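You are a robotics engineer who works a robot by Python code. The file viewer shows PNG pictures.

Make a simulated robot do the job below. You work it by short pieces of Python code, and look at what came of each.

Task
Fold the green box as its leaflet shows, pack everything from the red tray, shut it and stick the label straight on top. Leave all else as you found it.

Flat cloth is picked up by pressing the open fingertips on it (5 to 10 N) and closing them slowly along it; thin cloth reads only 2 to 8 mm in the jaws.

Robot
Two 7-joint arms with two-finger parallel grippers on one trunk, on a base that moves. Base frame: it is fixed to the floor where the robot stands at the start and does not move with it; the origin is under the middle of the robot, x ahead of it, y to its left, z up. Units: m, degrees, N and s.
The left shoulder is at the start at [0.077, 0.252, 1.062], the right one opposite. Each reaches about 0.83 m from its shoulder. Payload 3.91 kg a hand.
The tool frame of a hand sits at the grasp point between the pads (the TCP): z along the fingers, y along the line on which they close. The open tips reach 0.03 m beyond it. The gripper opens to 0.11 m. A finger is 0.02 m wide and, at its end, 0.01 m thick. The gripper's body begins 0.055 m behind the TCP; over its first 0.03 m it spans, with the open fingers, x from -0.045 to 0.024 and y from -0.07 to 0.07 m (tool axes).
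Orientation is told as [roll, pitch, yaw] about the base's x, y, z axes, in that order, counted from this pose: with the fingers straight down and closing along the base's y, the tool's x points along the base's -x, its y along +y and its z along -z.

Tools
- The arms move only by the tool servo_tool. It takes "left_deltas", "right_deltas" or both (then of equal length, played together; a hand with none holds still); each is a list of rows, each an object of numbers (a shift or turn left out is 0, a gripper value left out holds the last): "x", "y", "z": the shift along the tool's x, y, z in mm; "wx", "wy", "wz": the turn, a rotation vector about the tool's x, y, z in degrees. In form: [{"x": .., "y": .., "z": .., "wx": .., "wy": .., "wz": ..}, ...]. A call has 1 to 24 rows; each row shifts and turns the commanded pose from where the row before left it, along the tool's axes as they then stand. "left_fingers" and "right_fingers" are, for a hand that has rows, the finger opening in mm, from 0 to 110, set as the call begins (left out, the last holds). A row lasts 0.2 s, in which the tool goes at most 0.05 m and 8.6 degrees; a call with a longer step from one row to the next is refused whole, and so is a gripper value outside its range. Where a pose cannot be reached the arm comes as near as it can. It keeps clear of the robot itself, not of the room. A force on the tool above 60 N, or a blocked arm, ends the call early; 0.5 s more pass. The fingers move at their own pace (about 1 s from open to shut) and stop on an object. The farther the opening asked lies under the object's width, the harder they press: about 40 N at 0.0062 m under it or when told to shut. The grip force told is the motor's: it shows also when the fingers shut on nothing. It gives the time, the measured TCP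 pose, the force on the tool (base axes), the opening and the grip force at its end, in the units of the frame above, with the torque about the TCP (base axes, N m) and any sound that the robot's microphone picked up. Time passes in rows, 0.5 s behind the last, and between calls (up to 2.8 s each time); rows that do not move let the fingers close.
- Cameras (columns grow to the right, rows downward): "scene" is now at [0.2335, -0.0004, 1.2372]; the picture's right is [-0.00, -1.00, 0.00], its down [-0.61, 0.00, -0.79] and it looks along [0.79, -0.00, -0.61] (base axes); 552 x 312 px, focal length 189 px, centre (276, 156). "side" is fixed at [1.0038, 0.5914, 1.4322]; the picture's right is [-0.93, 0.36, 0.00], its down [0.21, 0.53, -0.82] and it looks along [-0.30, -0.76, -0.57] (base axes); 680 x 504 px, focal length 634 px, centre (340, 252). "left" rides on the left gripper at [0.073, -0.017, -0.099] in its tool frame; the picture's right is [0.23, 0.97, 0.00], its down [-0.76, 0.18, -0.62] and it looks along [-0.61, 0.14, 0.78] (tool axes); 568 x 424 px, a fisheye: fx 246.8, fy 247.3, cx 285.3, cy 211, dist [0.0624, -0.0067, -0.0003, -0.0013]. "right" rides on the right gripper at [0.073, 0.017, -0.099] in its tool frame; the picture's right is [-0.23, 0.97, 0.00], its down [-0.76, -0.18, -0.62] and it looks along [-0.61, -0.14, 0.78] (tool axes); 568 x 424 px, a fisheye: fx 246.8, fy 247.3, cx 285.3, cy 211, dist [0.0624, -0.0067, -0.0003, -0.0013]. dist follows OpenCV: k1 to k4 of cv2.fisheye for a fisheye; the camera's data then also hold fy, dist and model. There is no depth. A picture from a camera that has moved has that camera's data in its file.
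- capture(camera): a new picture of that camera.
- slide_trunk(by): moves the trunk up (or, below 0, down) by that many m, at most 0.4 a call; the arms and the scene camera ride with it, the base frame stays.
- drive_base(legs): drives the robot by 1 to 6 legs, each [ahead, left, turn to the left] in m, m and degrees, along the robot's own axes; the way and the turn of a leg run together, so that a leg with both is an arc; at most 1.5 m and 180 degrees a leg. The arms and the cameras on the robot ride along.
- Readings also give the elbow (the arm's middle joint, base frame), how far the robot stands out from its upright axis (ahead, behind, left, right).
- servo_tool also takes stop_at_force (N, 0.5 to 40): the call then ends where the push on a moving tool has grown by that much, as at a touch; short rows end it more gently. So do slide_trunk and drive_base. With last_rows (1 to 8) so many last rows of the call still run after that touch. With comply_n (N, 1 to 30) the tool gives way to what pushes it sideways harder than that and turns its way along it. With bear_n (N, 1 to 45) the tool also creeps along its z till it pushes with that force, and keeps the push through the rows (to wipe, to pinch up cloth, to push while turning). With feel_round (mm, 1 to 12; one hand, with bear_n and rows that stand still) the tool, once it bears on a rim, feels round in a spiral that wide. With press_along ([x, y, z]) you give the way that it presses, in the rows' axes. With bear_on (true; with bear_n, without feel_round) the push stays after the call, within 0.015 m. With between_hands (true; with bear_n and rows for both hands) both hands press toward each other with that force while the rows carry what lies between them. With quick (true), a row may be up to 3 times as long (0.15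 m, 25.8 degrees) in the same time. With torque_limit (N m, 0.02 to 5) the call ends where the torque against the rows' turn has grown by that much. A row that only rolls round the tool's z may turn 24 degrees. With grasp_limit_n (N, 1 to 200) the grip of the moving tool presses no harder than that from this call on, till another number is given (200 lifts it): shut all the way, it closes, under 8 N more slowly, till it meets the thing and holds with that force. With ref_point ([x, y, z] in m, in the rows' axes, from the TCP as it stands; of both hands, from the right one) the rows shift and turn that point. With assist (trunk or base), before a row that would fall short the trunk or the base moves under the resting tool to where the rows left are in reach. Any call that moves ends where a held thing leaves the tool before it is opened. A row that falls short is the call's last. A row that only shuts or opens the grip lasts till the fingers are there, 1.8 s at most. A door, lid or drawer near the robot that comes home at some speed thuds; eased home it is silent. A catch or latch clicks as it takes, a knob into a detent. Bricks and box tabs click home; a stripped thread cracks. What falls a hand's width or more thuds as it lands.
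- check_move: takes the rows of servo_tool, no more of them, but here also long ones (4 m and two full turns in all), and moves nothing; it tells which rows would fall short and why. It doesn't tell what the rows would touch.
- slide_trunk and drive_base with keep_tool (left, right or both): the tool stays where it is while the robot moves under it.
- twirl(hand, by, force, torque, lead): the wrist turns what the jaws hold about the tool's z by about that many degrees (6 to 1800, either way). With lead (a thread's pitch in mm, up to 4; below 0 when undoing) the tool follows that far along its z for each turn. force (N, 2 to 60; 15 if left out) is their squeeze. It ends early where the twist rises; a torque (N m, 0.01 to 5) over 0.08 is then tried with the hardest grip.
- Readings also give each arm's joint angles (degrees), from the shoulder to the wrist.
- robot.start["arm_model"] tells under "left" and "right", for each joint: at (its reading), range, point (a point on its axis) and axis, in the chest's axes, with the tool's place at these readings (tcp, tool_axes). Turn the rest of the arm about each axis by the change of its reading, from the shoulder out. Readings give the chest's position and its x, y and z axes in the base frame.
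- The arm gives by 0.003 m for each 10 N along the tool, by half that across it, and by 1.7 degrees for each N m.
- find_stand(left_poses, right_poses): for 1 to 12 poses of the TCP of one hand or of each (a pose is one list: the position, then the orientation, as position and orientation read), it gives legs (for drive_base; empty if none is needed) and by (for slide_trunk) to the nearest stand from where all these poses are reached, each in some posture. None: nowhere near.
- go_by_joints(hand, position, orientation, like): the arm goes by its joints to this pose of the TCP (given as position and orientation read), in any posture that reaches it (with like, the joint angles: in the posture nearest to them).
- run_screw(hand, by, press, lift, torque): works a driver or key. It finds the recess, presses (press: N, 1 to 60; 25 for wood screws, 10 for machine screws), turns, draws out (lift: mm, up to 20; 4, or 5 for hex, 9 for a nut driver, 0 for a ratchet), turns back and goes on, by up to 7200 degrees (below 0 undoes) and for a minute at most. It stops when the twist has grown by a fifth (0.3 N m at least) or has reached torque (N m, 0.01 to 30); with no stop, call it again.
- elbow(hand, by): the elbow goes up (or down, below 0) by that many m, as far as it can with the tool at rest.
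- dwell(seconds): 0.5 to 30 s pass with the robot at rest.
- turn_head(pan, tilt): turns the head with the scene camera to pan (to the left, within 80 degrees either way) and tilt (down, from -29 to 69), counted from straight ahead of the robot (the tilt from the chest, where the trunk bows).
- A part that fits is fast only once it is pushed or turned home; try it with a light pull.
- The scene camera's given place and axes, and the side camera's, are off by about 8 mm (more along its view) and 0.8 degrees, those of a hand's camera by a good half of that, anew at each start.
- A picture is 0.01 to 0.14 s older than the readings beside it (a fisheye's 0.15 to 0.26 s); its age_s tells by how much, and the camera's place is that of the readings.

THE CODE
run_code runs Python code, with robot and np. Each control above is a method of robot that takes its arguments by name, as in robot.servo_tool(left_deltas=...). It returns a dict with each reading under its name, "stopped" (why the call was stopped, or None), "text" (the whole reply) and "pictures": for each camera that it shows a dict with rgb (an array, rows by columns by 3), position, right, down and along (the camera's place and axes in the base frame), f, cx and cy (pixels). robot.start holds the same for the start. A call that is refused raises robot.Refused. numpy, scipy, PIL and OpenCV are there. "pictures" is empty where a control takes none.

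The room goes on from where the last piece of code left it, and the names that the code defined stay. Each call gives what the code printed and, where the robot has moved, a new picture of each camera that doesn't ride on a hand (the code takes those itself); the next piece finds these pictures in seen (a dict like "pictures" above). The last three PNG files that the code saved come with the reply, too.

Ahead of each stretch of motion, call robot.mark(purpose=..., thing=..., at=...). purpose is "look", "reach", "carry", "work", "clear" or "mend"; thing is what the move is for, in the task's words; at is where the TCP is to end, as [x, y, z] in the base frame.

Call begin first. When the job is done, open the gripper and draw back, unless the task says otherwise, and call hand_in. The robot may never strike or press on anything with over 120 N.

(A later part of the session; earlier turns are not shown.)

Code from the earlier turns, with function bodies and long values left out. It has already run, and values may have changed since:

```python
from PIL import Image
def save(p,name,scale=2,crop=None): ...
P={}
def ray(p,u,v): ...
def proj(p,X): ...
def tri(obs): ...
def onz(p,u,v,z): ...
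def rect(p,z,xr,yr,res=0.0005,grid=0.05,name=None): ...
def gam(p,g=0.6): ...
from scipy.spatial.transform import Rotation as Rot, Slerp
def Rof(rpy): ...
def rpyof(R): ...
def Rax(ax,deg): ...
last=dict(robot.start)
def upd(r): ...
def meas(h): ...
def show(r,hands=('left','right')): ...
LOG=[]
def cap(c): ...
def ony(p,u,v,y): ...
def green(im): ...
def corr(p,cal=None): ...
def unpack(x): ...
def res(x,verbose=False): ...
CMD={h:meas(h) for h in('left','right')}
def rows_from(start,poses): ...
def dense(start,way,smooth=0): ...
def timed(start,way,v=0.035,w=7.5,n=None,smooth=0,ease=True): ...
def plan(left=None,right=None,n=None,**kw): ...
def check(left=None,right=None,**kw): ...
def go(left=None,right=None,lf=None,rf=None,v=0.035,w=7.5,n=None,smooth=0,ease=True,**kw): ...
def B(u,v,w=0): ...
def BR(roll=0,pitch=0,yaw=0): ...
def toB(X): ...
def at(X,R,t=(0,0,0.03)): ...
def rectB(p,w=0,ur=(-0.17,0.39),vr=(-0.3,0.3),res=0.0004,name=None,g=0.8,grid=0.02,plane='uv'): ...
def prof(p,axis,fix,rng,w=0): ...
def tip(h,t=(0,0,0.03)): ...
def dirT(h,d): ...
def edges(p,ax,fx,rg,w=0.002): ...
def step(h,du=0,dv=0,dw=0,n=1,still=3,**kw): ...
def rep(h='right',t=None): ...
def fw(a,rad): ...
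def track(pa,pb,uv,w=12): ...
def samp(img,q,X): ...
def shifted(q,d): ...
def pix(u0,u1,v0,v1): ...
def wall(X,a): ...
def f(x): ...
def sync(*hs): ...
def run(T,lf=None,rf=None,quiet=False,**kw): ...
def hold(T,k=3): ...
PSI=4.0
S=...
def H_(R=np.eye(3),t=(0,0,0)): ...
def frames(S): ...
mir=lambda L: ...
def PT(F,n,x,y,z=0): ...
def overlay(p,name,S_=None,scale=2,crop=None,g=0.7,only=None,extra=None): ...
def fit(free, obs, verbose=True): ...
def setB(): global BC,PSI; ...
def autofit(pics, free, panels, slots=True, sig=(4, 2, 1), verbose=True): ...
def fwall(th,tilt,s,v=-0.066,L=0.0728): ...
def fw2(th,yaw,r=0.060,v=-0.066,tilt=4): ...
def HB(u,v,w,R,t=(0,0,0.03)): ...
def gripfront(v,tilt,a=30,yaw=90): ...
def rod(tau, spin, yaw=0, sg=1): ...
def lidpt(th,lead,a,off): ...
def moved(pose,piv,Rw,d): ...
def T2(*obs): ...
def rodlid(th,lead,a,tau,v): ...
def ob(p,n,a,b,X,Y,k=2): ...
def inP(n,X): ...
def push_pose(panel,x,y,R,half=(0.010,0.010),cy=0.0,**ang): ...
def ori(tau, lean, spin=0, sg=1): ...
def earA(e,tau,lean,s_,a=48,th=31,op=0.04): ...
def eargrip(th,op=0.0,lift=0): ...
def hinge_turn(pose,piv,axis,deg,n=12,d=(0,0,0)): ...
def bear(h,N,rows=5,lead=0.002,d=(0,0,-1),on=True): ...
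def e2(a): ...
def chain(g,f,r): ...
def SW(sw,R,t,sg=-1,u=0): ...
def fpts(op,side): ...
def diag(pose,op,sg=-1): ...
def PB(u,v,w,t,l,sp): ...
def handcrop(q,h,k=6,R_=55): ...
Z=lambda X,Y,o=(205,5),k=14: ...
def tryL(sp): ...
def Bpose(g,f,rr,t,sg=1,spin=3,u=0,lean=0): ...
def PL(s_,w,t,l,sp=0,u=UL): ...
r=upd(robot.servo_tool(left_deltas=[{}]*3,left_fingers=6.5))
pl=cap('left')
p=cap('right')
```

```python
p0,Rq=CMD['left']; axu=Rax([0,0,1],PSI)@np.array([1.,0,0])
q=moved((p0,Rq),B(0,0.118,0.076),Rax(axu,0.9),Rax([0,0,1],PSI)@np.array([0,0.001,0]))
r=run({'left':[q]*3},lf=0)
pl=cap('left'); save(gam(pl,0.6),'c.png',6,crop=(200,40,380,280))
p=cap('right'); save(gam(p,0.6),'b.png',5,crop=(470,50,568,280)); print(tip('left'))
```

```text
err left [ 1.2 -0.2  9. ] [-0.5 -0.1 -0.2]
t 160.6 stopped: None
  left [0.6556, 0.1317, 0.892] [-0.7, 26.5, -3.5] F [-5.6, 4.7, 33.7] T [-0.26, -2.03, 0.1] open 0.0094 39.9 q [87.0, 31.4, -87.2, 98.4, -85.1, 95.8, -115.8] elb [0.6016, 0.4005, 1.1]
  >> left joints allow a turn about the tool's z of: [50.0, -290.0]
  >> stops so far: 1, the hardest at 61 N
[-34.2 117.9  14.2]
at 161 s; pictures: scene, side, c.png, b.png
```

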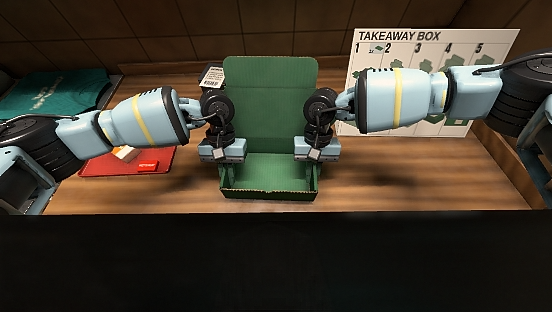

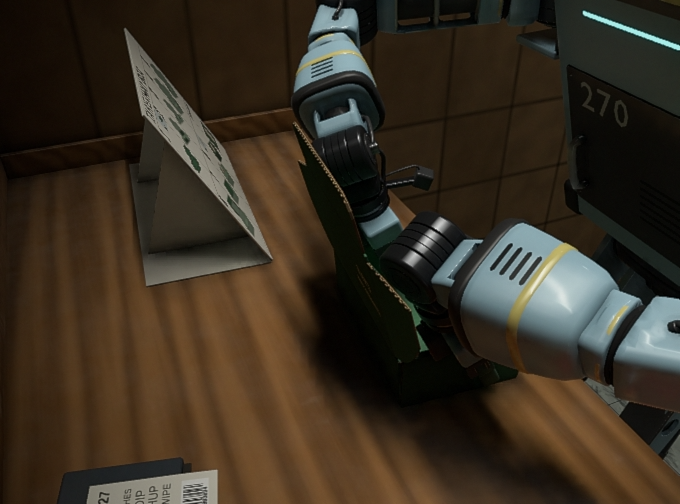

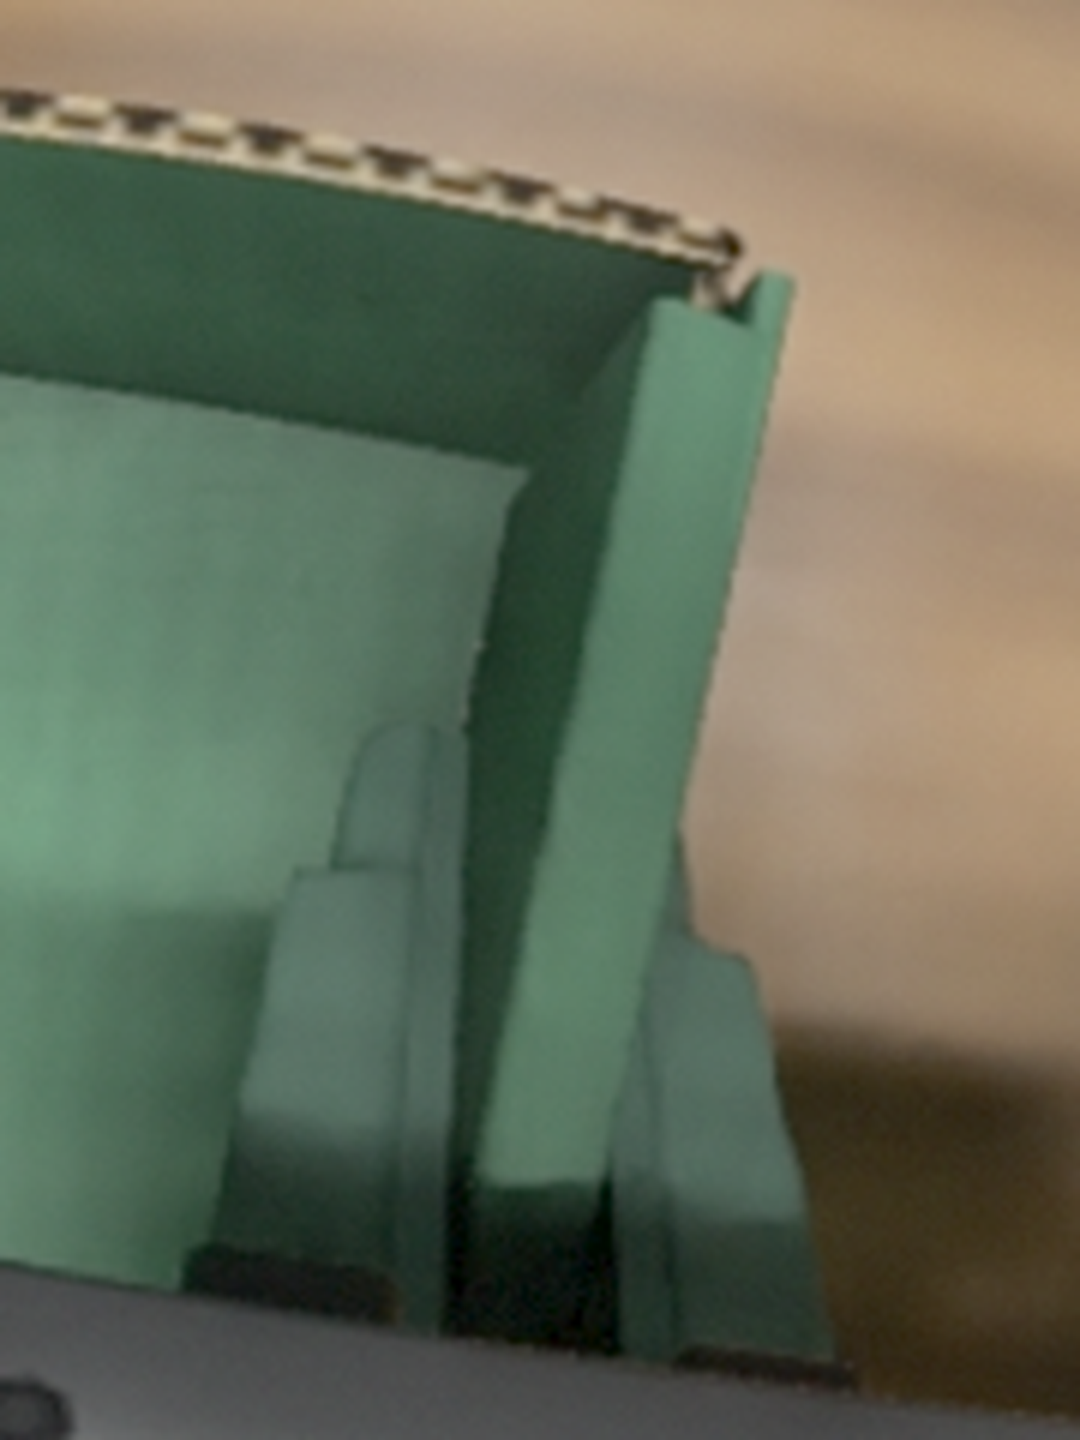

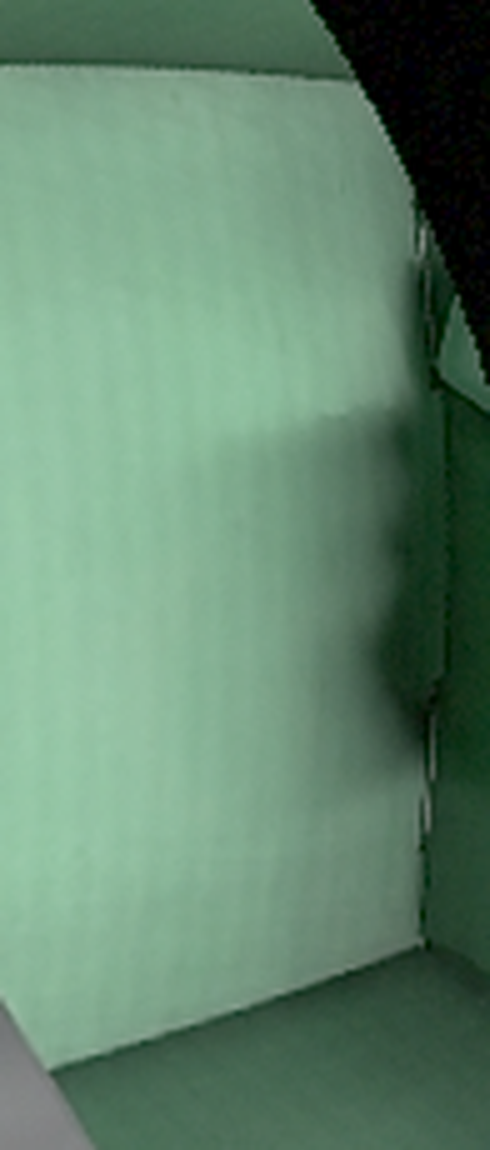

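```python
p0,Rq=CMD['left']
q=(p0+Rax([0,0,1],PSI)@np.array([0,0.0016,-0.0015]),Rq)
r=run({'left':[q]})
r=upd(robot.servo_tool(left_deltas=[{}]*4,left_fingers=8.6)); show(r,('left',))
pl=cap('left'); save(gam(pl,0.6),'c.png',6,crop=(200,40,380,280))
p=cap('right'); save(gam(p,0.6),'b.png',5,crop=(470,50,568,280)); print(tip('left'))
```

```text
err left [ 1.6 -0.9 11.9] [-0.1 -0.1 -0.4]
t 161.0 stopped: None
  left [0.6561, 0.1326, 0.8934] [-0.2, 26.5, -3.5] F [-4.7, 1.0, 36.4] T [0.01, -1.71, -0.11] open 0.0088 38.6 q [87.1, 31.3, -87.3, 98.4, -85.2, 96.0, -115.8] elb [0.6022, 0.3995, 1.1008]
  >> left joints allow a turn about the tool's z of: [50.0, -290.0]
  >> stops so far: 1, the hardest at 61 N
t 162.0 stopped: None
  left [0.6567, 0.1329, 0.8903] [-0.5, 25.8, -3.5] F [-2.9, 3.1, 34.3] T [0.09, -2.32, -0.21] open 0.0094 19.7 q [87.0, 31.5, -87.3, 98.7, -85.7, 95.5, -115.8] elb [0.5977, 0.401, 1.098]
  >> left joints allow a turn about the tool's z of: [50.0, -290.0]
  >> heard: click, click
  >> stops so far: 1, the hardest at 61 N
[-32.8 119.3  12.3]
at 162 s; pictures: scene, side, c.png, b.png
```

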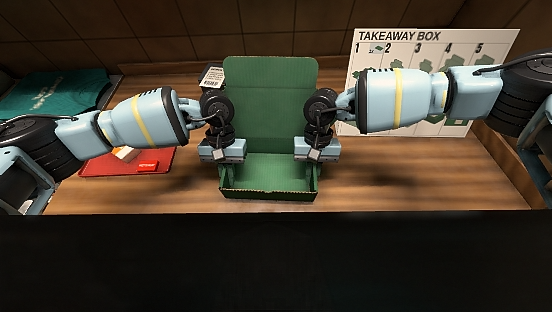

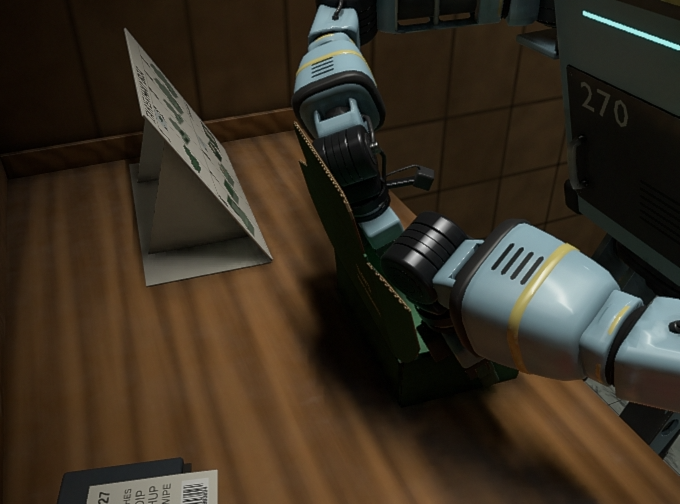

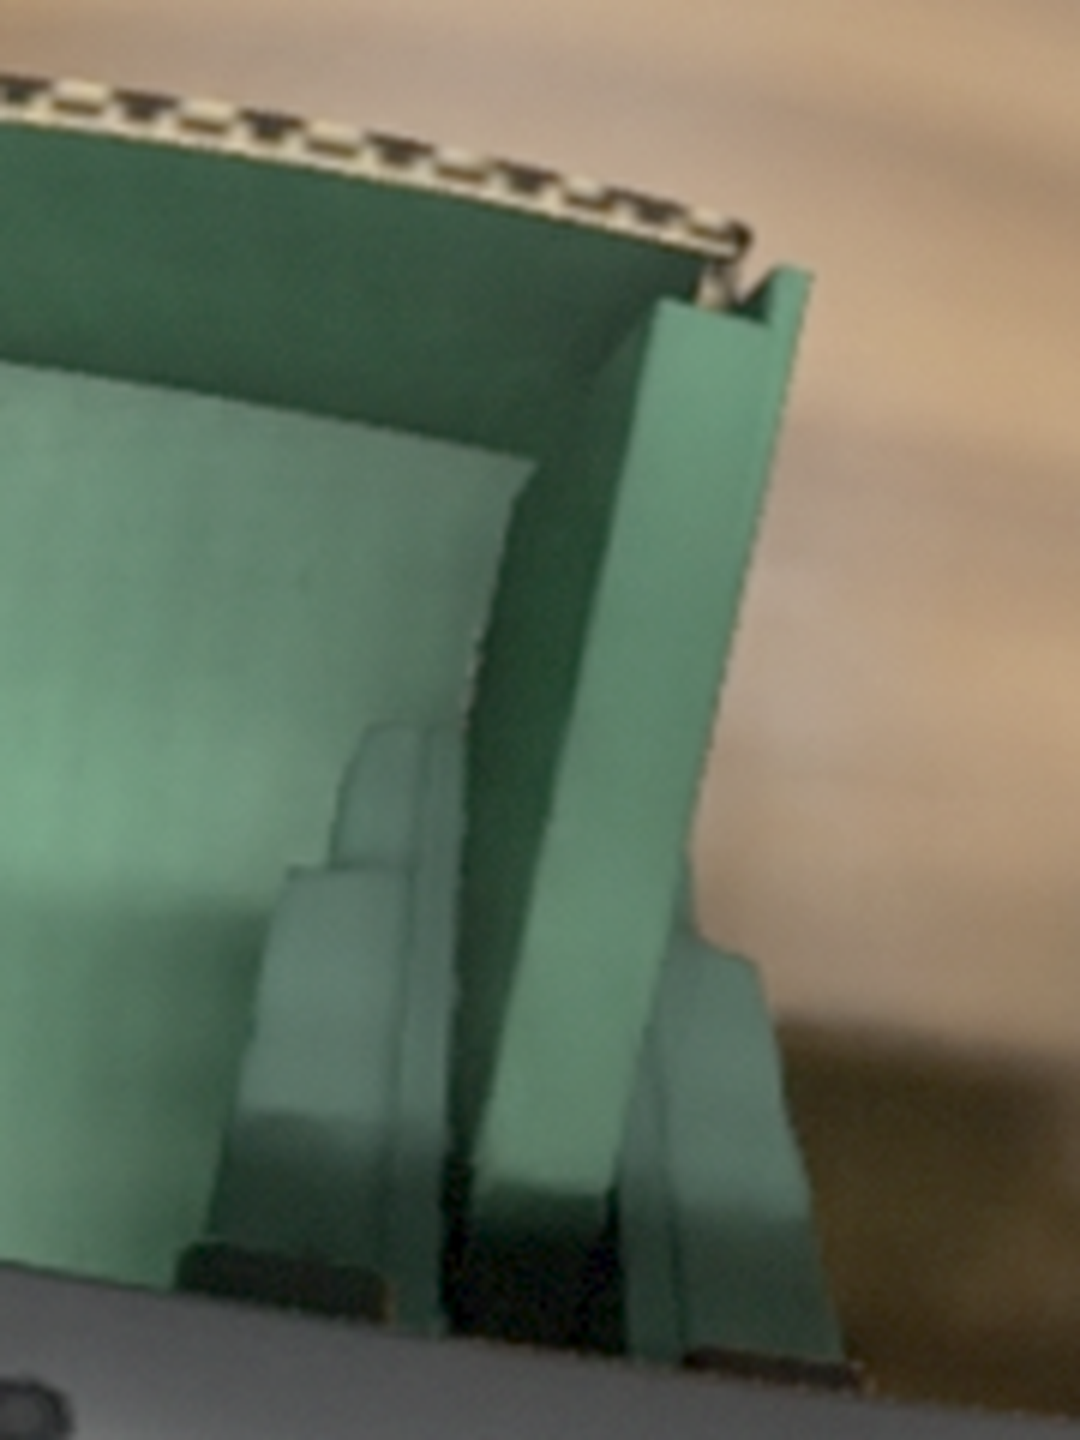

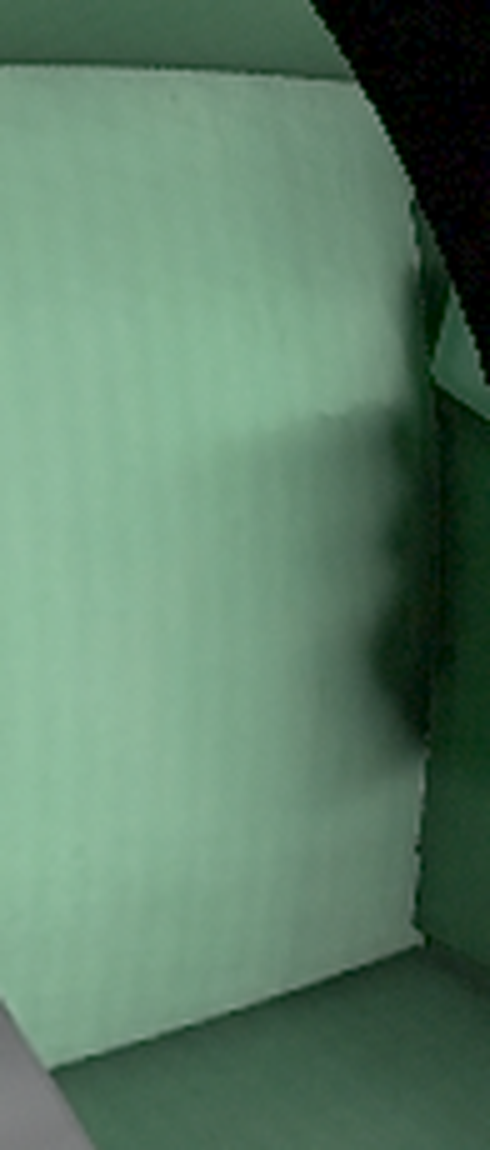

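```python
Tc=np.array([0.81,0.46,0.87])
for i,q in enumerate(LOG):
    if q.get('cam') in('left','right') or (q.get('cam')=='scene' and i<12):
        c=corr(q); d=Tc-c['position']; ang=np.degrees(np.arccos(d@c['along']/np.linalg.norm(d)))
        if ang<62 and np.linalg.norm(d)<0.62:
            print(i,q['cam'],c['position'].round(3),round(np.linalg.norm(d),2),proj(c,Tc).round(0))
print(list(P.keys()))
```

```text
2 left [0.421 0.206 1.177] 0.56 [357. 283.]
8 left [0.749 0.206 1.317] 0.52 [405. 117.]
12 left [0.618 0.056 0.992] 0.46 [505. 311.]
18 left [0.619 0.055 0.98 ] 0.46 [507. 317.]
47 left [0.885 0.279 1.016] 0.24 [290. 489.]
52 right [ 0.578 -0.08   0.983] 0.6 [232. 393.]
55 right [ 0.576 -0.08   0.978] 0.6 [233. 392.]
58 right [ 0.575 -0.08   0.979] 0.6 [235. 392.]
61 right [ 0.575 -0.08   0.979] 0.6 [235. 392.]
64 right [ 0.576 -0.08   0.979] 0.6 [232. 390.]
70 left [0.764 0.071 1.036] 0.42 [539. 286.]
72 left [0.764 0.11  1.037] 0.39 [529. 284.]
74 left [0.602 0.113 0.97 ] 0.42 [497. 267.]
76 left [0.601 0.112 0.968] 0.42 [496. 267.]
92 left [0.602 0.124 0.968] 0.41 [500. 292.]
99 left [0.602 0.112 0.967] 0.42 [497. 268.]
103 left [0.602 0.112 0.967] 0.42 [497. 267.]
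132 left [0.6   0.112 0.966] 0.42 [497. 271.]
135 left [ 0.637 -0.023  1.031] 0.54 [151. 340.]
138 left [ 0.655 -0.024  1.032] 0.53 [160. 343.]
142 left [0.69  0.107 1.022] 0.4 [161. 321.]
146 left [0.688 0.018 1.019] 0.48 [171. 344.]
148 left [0.576 0.384 0.989] 0.27 [347. 412.]
152 left [0.567 0.22  1.065] 0.39 [488. 393.]
156 left [0.624 0.114 1.028] 0.42 [497. 352.]
159 left [0.638 0.115 1.024] 0.41 [510. 357.]
160 left [0.64  0.117 1.022] 0.41 [508. 356.]
162 left [0.639 0.116 1.022] 0.41 [509. 357.]
164 left [0.632 0.117 1.013] 0.41 [511. 355.]
166 left [0.632 0.117 1.012] 0.41 [511. 354.]
168 left [0.633 0.117 1.011] 0.41 [511. 353.]
170 left [0.632 0.118 1.01 ] 0.41 [511. 352.]
['scene', 'side', 'left', 'right', 'left2', 'right2', 'scene2', 'left3', 'right3', 'scene3', 'side3', 'left4', 'right4', 'scene4', 'side4']
at 162 s; pictures: none, as the robot has not moved
```

```python
def gridcrop(q,name,crop,k,g=0.8,stepx=10):
    im=np.array(Image.fromarray(gam(q,g)['rgb']).crop(crop).resize(((crop[2]-crop[0])*k,(crop[3]-crop[1])*k),Image.BICUBIC)); Image.fromarray(im).save(name)
gridcrop(LOG[8],'a.png',(325,30,495,200),7); gridcrop(LOG[156],'b.png',(440,245,568,405),8); gridcrop(LOG[2],'c.png',(290,220,430,340),9)
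```

```text
at 162 s; pictures: a.png, b.png, c.png
```

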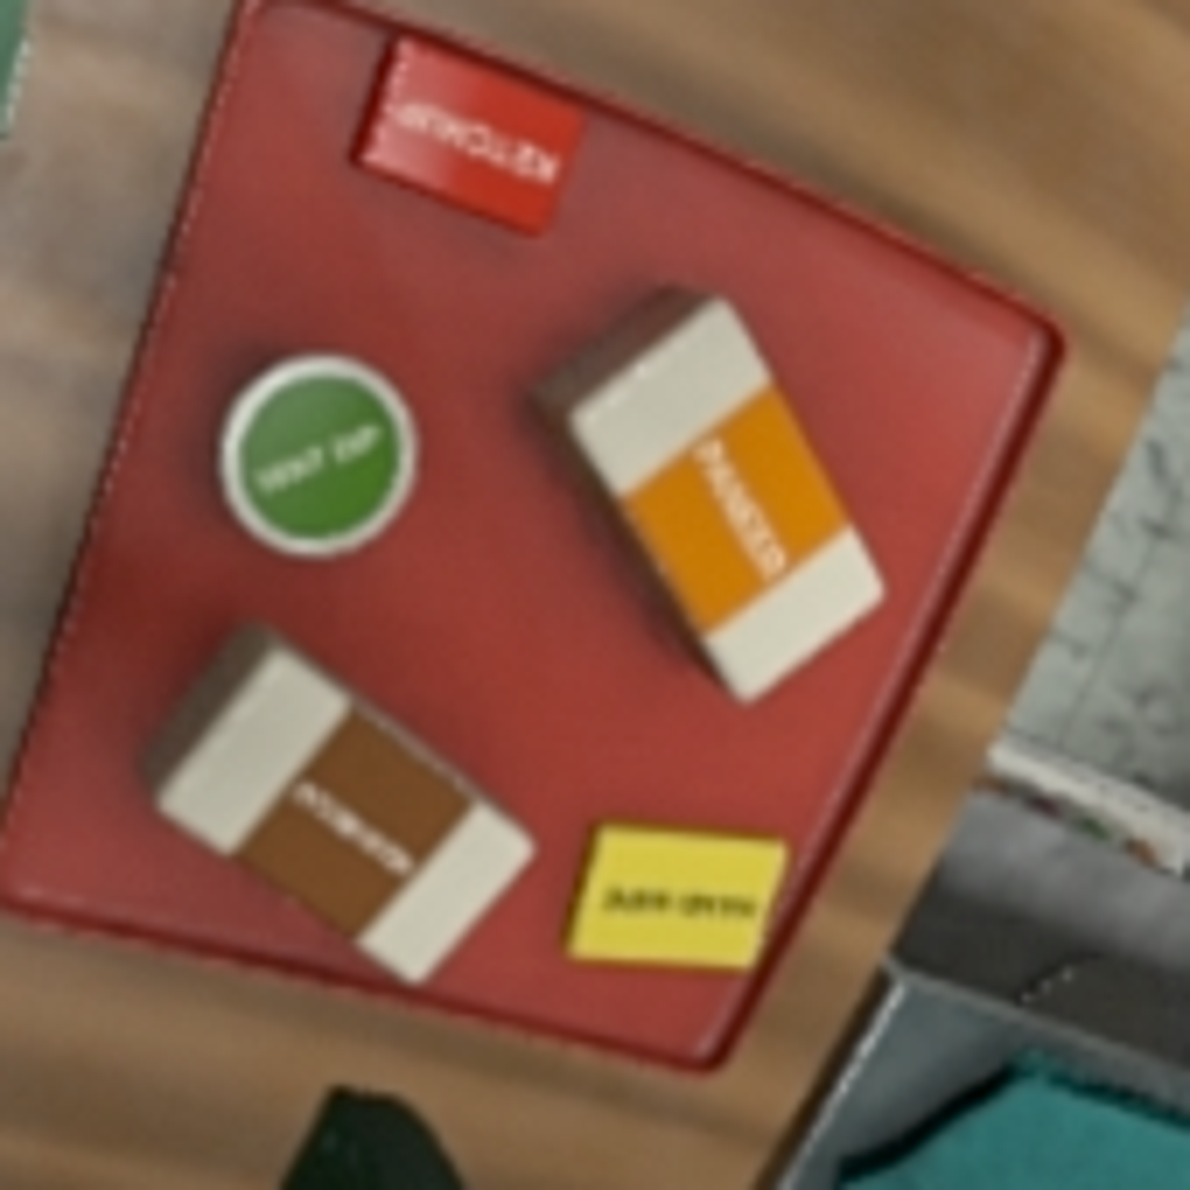

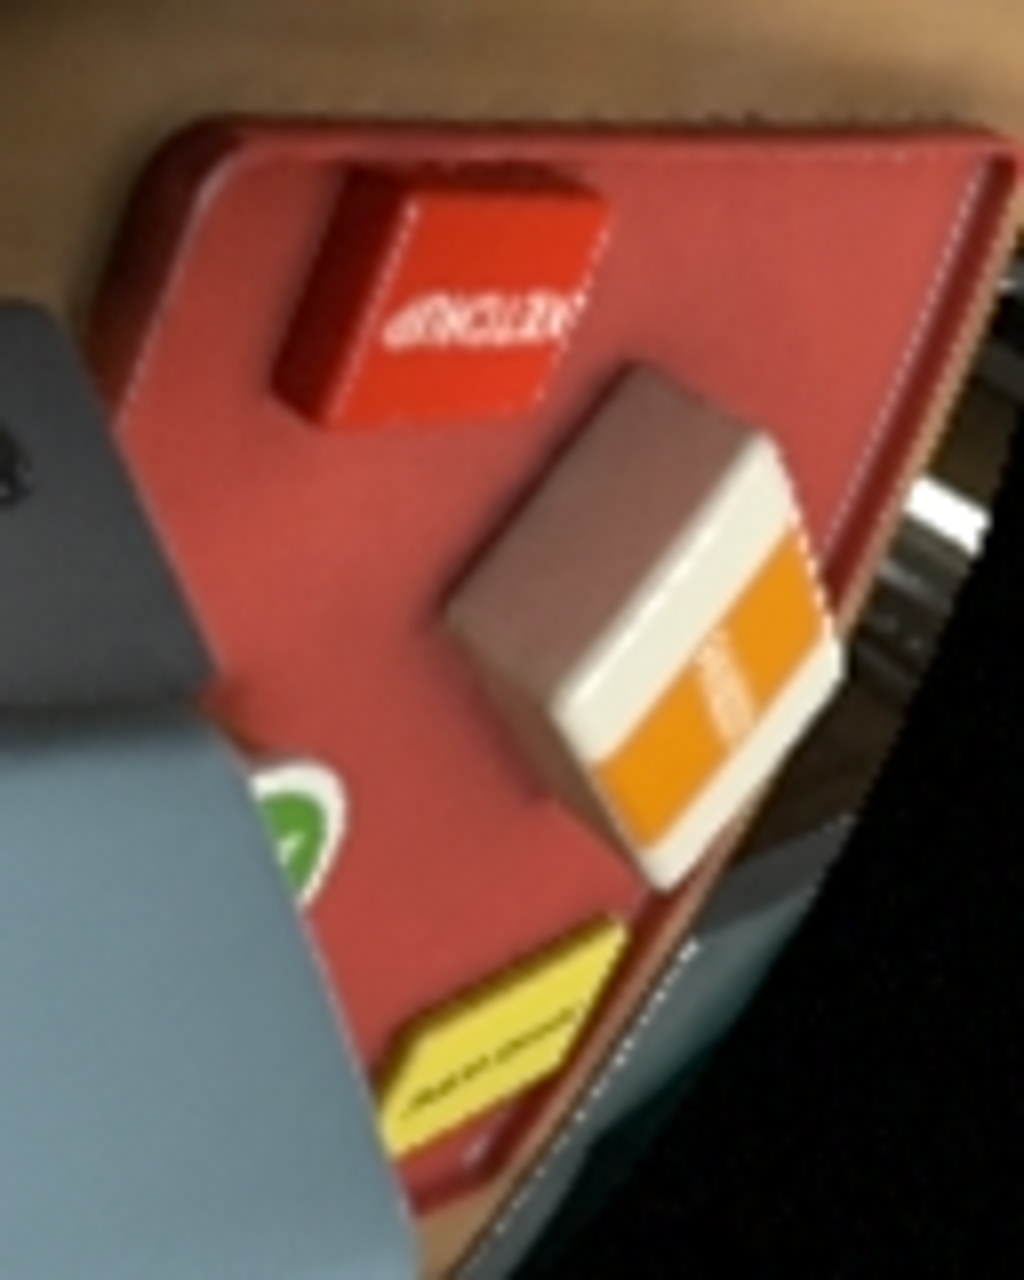

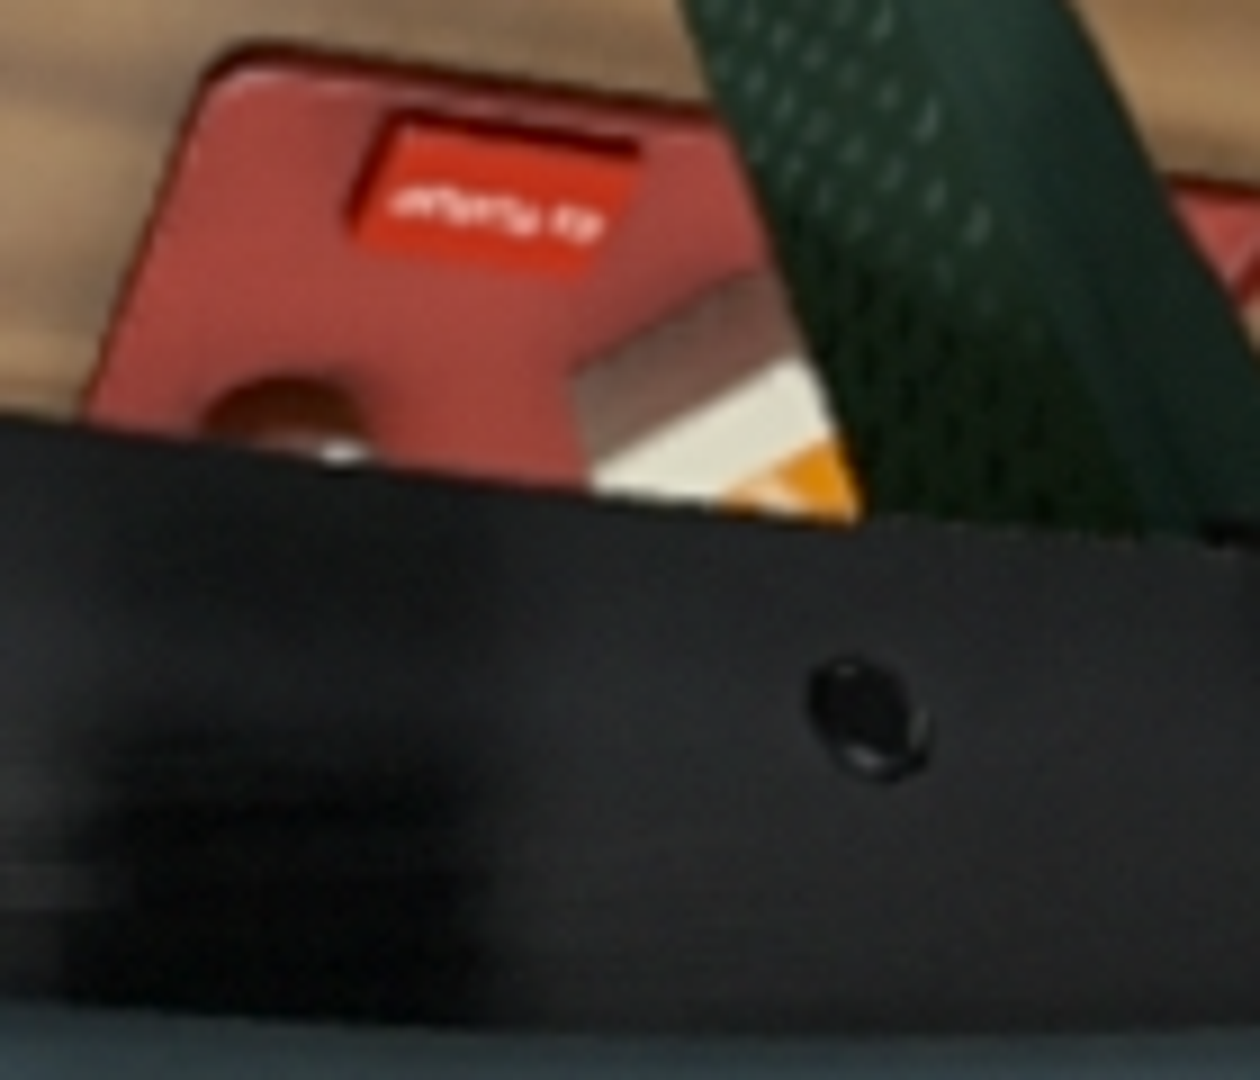

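```python
A_=lambda X,Y:(LOG[8],325+X/7,30+Y/7); B_=lambda X,Y:(LOG[156],440+X/8,245+Y/8)
def T3(*obs):
    X,e=tri([(corr(p),u-(0.5 if p.get('model')=='fisheye' else 0),v-(0.5 if p.get('model')=='fisheye' else 0)) for p,u,v in obs]); return X,e
pts={'k1':[A_(398,36),B_(402,196)],'k2':[A_(586,116),B_(612,202)],'k3':[A_(540,238),B_(528,420)],'k4':[A_(360,162),B_(320,432)],
'p1':[A_(722,296),B_(765,428)],'p2':[A_(887,590),B_(848,668)],'p3':[A_(747,706),B_(660,895)],'p4':[A_(568,415),B_(552,710)],'p4b':[A_(530,390),B_(442,612)],'p1b':[A_(676,285),B_(635,362)],
'w1':[A_(598,824),B_(412,1028)],'w2':[A_(790,842),B_(628,922)],'w4':[A_(568,957),B_(362,1145)],'k4b':[A_(352,152),B_(272,390)]}
X3={}
for k,o in pts.items():
    X,e=T3(*o); X3[k]=X; print(k,X.round(4),e)
gridcrop(LOG[132],'a.png',(400,185,568,325),7); 
i142=[i for i,q in enumerate(LOG) if q.get('cam')=='scene'][-4]
for i,q in enumerate(LOG):
    if q.get('cam')=='scene' and i>140: print(i,q['hands']['left'][0])
gridcrop(LOG[150] if LOG[150]['cam']=='scene' else LOG[149],'b.png',(70,95,200,185),10)
```

```text
k1 [0.6857 0.3579 0.8669] [0.0008, 0.0008]
k2 [0.6853 0.4112 0.8686] [0.0006, 0.0006]
k3 [0.7196 0.4105 0.8695] [0.0008, 0.0008]
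k4 [0.7192 0.3585 0.8683] [0.0011, 0.0011]
p1 [0.7146 0.4553 0.8879] [0.0007, 0.0007]
p2 [0.7666 0.5373 0.8935] [0.0012, 0.0012]
p3 [0.8136 0.5128 0.8905] [0.0019, 0.0019]
p4 [0.7601 0.4263 0.8882] [0.0017, 0.0017]
p4b [0.7584 0.4266 0.8616] [0.0018, 0.0018]
p1b [0.7158 0.4567 0.8602] [0.0014, 0.0014]
w1 [0.8674 0.5041 0.862 ] [0.0011, 0.0011]
w2 [0.8504 0.5677 0.8678] [0.0013, 0.0013]
w4 [0.9097 0.5197 0.8601] [0.0018, 0.0018]
k4b [0.7175 0.3586 0.8583] [0.0018, 0.0018]
144 [0.6752 0.1812 0.9235]
150 [0.6451 0.3332 0.8987]
154 [0.6384 0.178  0.9731]
158 [0.6491 0.1309 0.9094]
at 162 s; pictures: a.png, b.png
```

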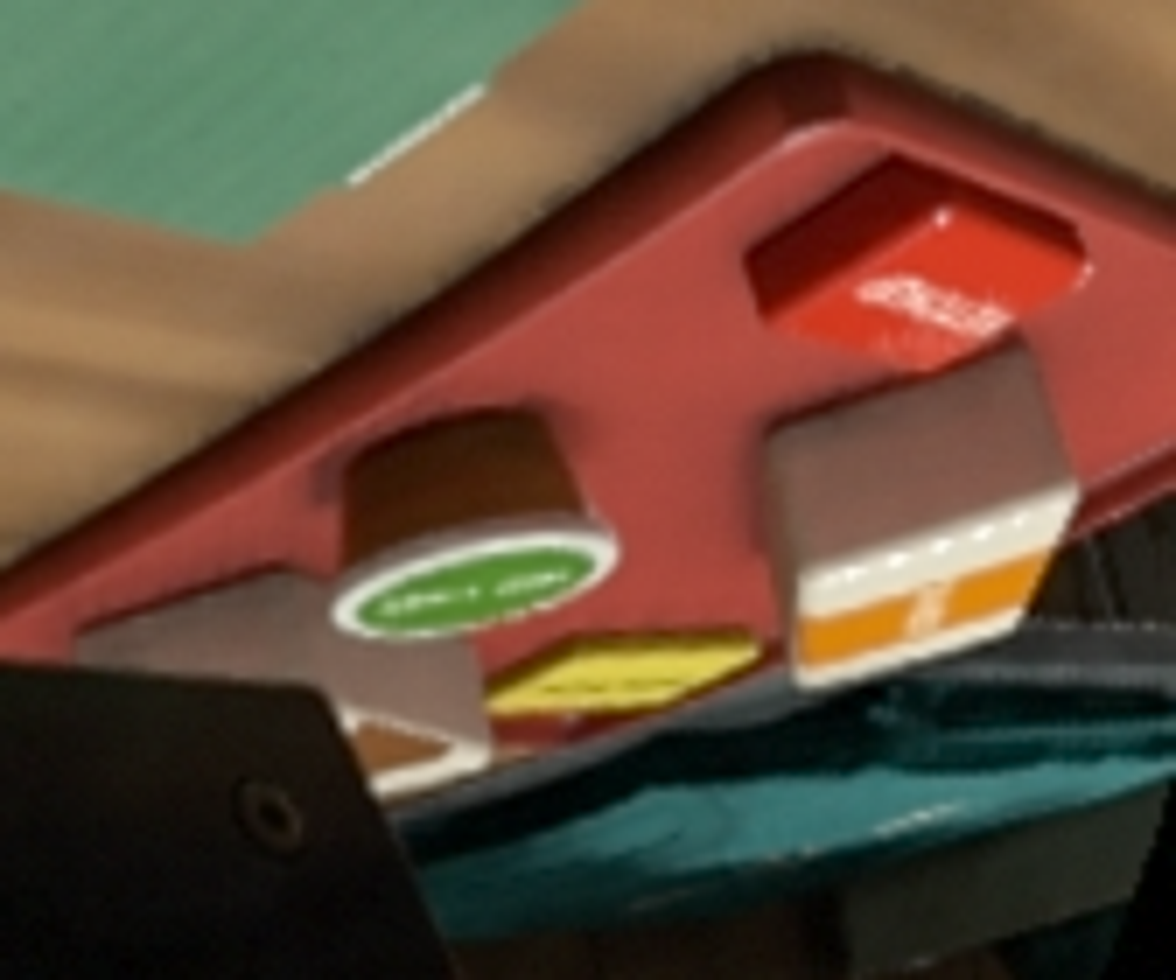

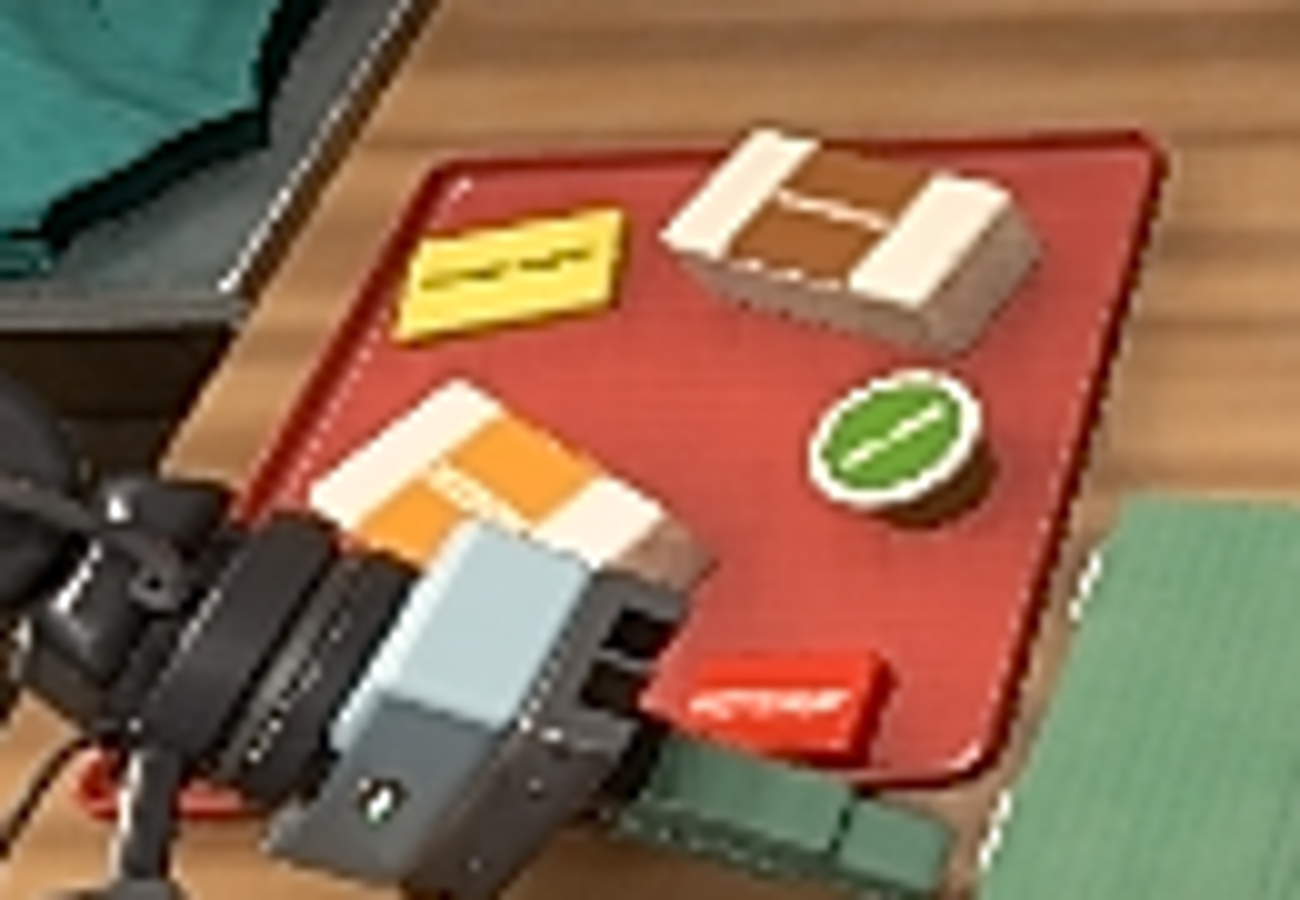

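```python
C_=lambda X,Y:(LOG[132],400+X/7,185+Y/7); D_=lambda X,Y:(LOG[150],70+X/10,95+Y/10)
pts={'k1':[A_(398,36),B_(402,196),C_(945,210)],'k2':[A_(586,116),B_(612,202),C_(1095,268)],'k3':[A_(540,238),B_(528,420)],'k4':[A_(360,162),B_(320,432),C_(762,318),D_(872,652)],
'k1b':[B_(352,165),C_(897,155)],'k4b':[A_(352,152),B_(272,390),C_(745,262)],
'p1':[A_(722,296),B_(765,428),C_(1080,485)],'p2':[A_(887,590),B_(848,668),C_(1022,630),D_(305,495)],'p3':[A_(747,706),B_(660,895),C_(797,690),D_(460,378)],'p4':[A_(568,415),B_(552,710),C_(797,578),D_(665,512)],'p4b':[A_(530,390),B_(442,612),C_(762,437),D_(712,562)],
'w1':[A_(598,824),B_(412,1028),C_(575,645),D_(612,298)],'w2':[A_(790,842),B_(628,922),C_(760,645),D_(392,340)],'w3':[A_(752,968),C_(672,700),D_(418,243)],'w4':[A_(568,957),C_(480,712),D_(622,208)],
'm1':[A_(277,645),D_(915,308)],'m2':[A_(153,800),D_(1010,190)],'m3':[A_(415,987),D_(757,130)],'m4':[A_(538,848),D_(660,240),C_(485,765)],'c':[A_(320,457),C_(477,585),D_(895,437)]}
for k,o in pts.items():
    X,e=T3(*o); X3[k]=X; print(k,X.round(4),e)
def oz(o,z):
    p_,u,v=o; off=0.5 if p_.get('model')=='fisheye' else 0
    return onz(corr(p_),u-off,v-off,z)
print('cup rim',[oz(A_(*a),X3['c'][2]).round(4) for a in[(222,457),(418,457),(320,355),(320,560)]])
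print('tray corners',[oz(a,0.862).round(4) for a in[A_(250,-10),A_(1068,335),A_(715,1078),A_(-10,905)]])
ITEM={}
for nm,c in(('ketchup','k'),('paneer','p'),('wipe','w'),('mush','m')):
    Q=np.array([X3[c+str(i)] for i in(1,2,3,4)]); ctr=Q.mean(0)
    a=(Q[1]-Q[0]+Q[2]-Q[3])/2; b=(Q[3]-Q[0]+Q[2]-Q[1])/2
    print(nm,ctr.round(4),'side12',np.linalg.norm(a[:2]).round(4),np.degrees(np.arctan2(a[1],a[0])).round(1),'side14',np.linalg.norm(b[:2]).round(4),np.degrees(np.arctan2(b[1],b[0])).round(1))
    ITEM[nm]=ctr
```

```text
k1 [0.6865 0.3577 0.8662] [0.0018, 0.0004, 0.002]
k2 [0.6859 0.412  0.8665] [0.0015, 0.0012, 0.002]
k3 [0.7196 0.4105 0.8695] [0.0008, 0.0008]
k4 [0.7202 0.3606 0.8656] [0.0022, 0.0012, 0.0031, 0.0026]
k1b [0.6875 0.3531 0.8582] [0.003, 0.003]
k4b [0.7187 0.3584 0.8569] [0.0033, 0.0008, 0.0029]
p1 [0.7155 0.4567 0.8852] [0.0017, 0.0017, 0.0025]
p2 [0.7673 0.5414 0.889 ] [0.0016, 0.0033, 0.0028, 0.0022]
p3 [0.8148 0.5158 0.8866] [0.0024, 0.0032, 0.0028, 0.002]
p4 [0.7612 0.4284 0.8852] [0.0026, 0.0021, 0.0036, 0.0022]
p4b [0.7599 0.429  0.8584] [0.003, 0.0018, 0.0044, 0.0028]
w1 [0.8696 0.5069 0.8586] [0.0021, 0.002, 0.0028, 0.0012]
w2 [0.8529 0.5735 0.8615] [0.0021, 0.0042, 0.0044, 0.0028]
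w3 [0.8953 0.5861 0.8605] [0.0005, 0.0005, 0.0008]
w4 [0.9118 0.5182 0.8606] [0.0009, 0.0017, 0.0012]
m1 [0.8412 0.3773 0.8853] [0.0006, 0.0006]
m2 [0.8911 0.3589 0.8885] [0.0001, 0.0001]
m3 [0.9245 0.4587 0.886 ] [0.001, 0.001]
m4 [0.8749 0.4737 0.885 ] [0.0021, 0.0024, 0.0045]
c [0.7935 0.3719 0.8776] [0.0013, 0.0024, 0.0013]
cup rim [array([0.8003, 0.3476, 0.8776]), array([0.7836, 0.3975, 0.8776]), array([0.7676, 0.3629, 0.8776]), array([0.8178, 0.3824, 0.8776])]
tray corners [array([0.6868, 0.3209, 0.862 ]), array([0.6725, 0.5849, 0.862 ]), array([0.9353, 0.5944, 0.862 ]), array([0.9438, 0.3331, 0.862 ])]
ketchup [0.703  0.3852 0.8669] side12 0.0522 90.7 side14 0.0337 1.2
paneer [0.7647 0.4856 0.8865] side12 0.1009 58.5 side14 0.0538 -30.0
wipe [0.8824 0.5462 0.8603] side12 0.0693 103.9 side14 0.044 15.7
mush [0.8829 0.4172 0.8862] side12 0.0524 -18.5 side14 0.1037 71.1
at 162 s; pictures: none, as the robot has not moved
```

```python
def sync(*hs):
    for h in hs or ('left','right'):
        p,R=meas(h); F=R.T@np.array(last[h+'_contact_force']); Tq=np.array(last[h+'_ft_torque'])
        if np.linalg.norm(F)<2: F=F*0
        if np.linalg.norm(Tq)<0.15: Tq=Tq*0
        CMD[h]=(p-R@(F*[0.00015,0.00015,0.0003]),Rot.from_rotvec(-np.radians(1.7)*Tq).as_matrix()@R)
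old=dict(CMD); sync()
for h in CMD: print(h,CMD[h][0].round(4),np.round(rpyof(CMD[h][1]),1),old[h][0].round(4),np.round(rpyof(old[h][1]),1))
def V(x,y,z,yaw,roll=0,pitch=0): return at(np.array([x,y,z]),Rof([roll,pitch,yaw]))
IT={'cup':(0.793,0.372,55),'ketchup':(0.703,0.385,1),'paneer':(0.7645,0.485,59),'mush':(0.883,0.417,71),'wipe':(0.882,0.546,104.5)}
for k,(x,y,a) in IT.items():
    print(k,end=': '); r=check(left=[V(0.66,0.15,0.97,0),V(x,y,0.95,a),V(x,y,0.855,a)])
```

```text
left [0.6552 0.1325 0.8812] [-0.9 29.7 -3.3] [0.6545 0.1335 0.8815] [-0.1 26.6 -3. ]
right [ 0.6606 -0.1024  0.8881] [-0.3 23.7 -2.6] [ 0.6611 -0.103   0.8875] [-0.  23.9 -2.5]
cup: every row is in reach
ketchup: every row is in reach
paneer: every row is in reach
mush: every row is in reach
wipe: left hand would fall short: row 3 (row 3: the arm is stretched; short by 0.024 m and 0.0 degrees; the last pose is in reach with the trunk moved by -0.05 m; with assist the robot looks for a place from which the rows are in reach)
at 162 s; pictures: scene, side
```

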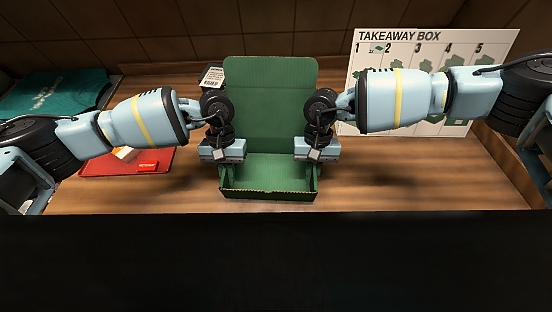

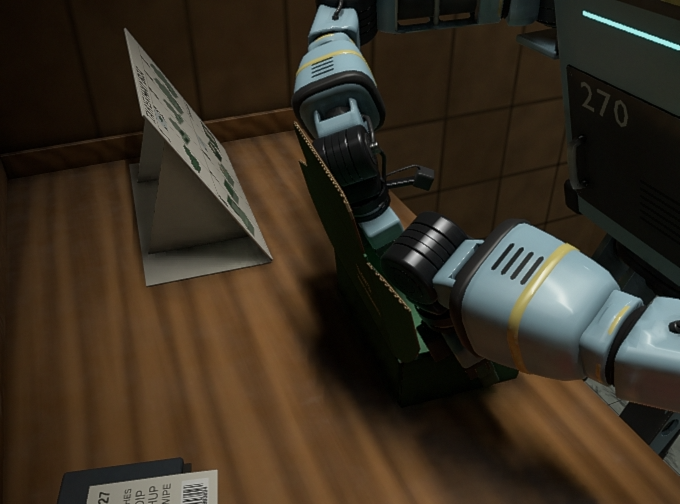

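```python
WL=[HB(-36,119,50,ori(0,17,0)),HB(-36,124,100,ori(0,5,2)),V(0.665,0.24,0.975,16),V(0.755,0.35,0.968,46),V(0.793,0.372,0.925,55)]
WR=[HB(-27,-118,50,ori(0,14,0,-1)),HB(-30,-123,100,ori(0,4,2,-1)),HB(-2,-225,160,ori(18,2,25,-1)),HB(50,-262,180,ori(30,5,45,-1))]
r=check(left=WL,right=WR)
if 'every row' in r['text']:
    robot.mark(purpose='reach',thing='mint dip cup on the red tray',at=[float(a) for a in WL[-1][0]])
    r=go(left=WL,right=WR,lf=70,rf=40,v=0.033,smooth=10)
    s=cap('side'); pl=cap('left'); p=cap('right'); sc=cap('scene')
    S.update(topL=90,inL=90)
    overlay(s,'a.png',scale=2); save(gam(pl,0.8),'b.png',2); overlay(sc,'c.png',scale=4,crop=(130,40,430,230))
```

```text
every row is in reach
  err left [-0.4  1.5 -3.3] [ 0.8  0.6 -0.2]
  err right [-1.8  0.8 -1.7] [0.  0.2 0.1]
t 166.0 stopped: None
  left [0.7926, 0.3735, 0.9517] [0.9, -0.3, 54.8] F [0.1, 0.4, 0.3] T [-0.01, 0.02, 0.0] open 0.0697 0.0 q [94.6, 57.0, -81.5, 90.9, -97.7, 87.9, -91.7] elb [0.521, 0.5167, 1.163]
  right [0.7098, -0.2653, 1.0552] [18.5, 24.6, -44.7] F [-0.3, -0.1, 0.1] T [-0.02, -0.02, -0.01] open 0.0401 0.0 q [122.8, 66.7, -105.5, 110.1, -59.4, 69.0, -94.5] elb [0.4757, -0.5494, 1.2386]
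  >> left joints allow a turn about the tool's z of: [80.0, -260.0]
  >> right joints allow a turn about the tool's z of: [280.0, -80.0]
  >> stops so far: 1, the hardest at 61 N
at 166 s; pictures: scene, side, a.png, b.png, c.png
```

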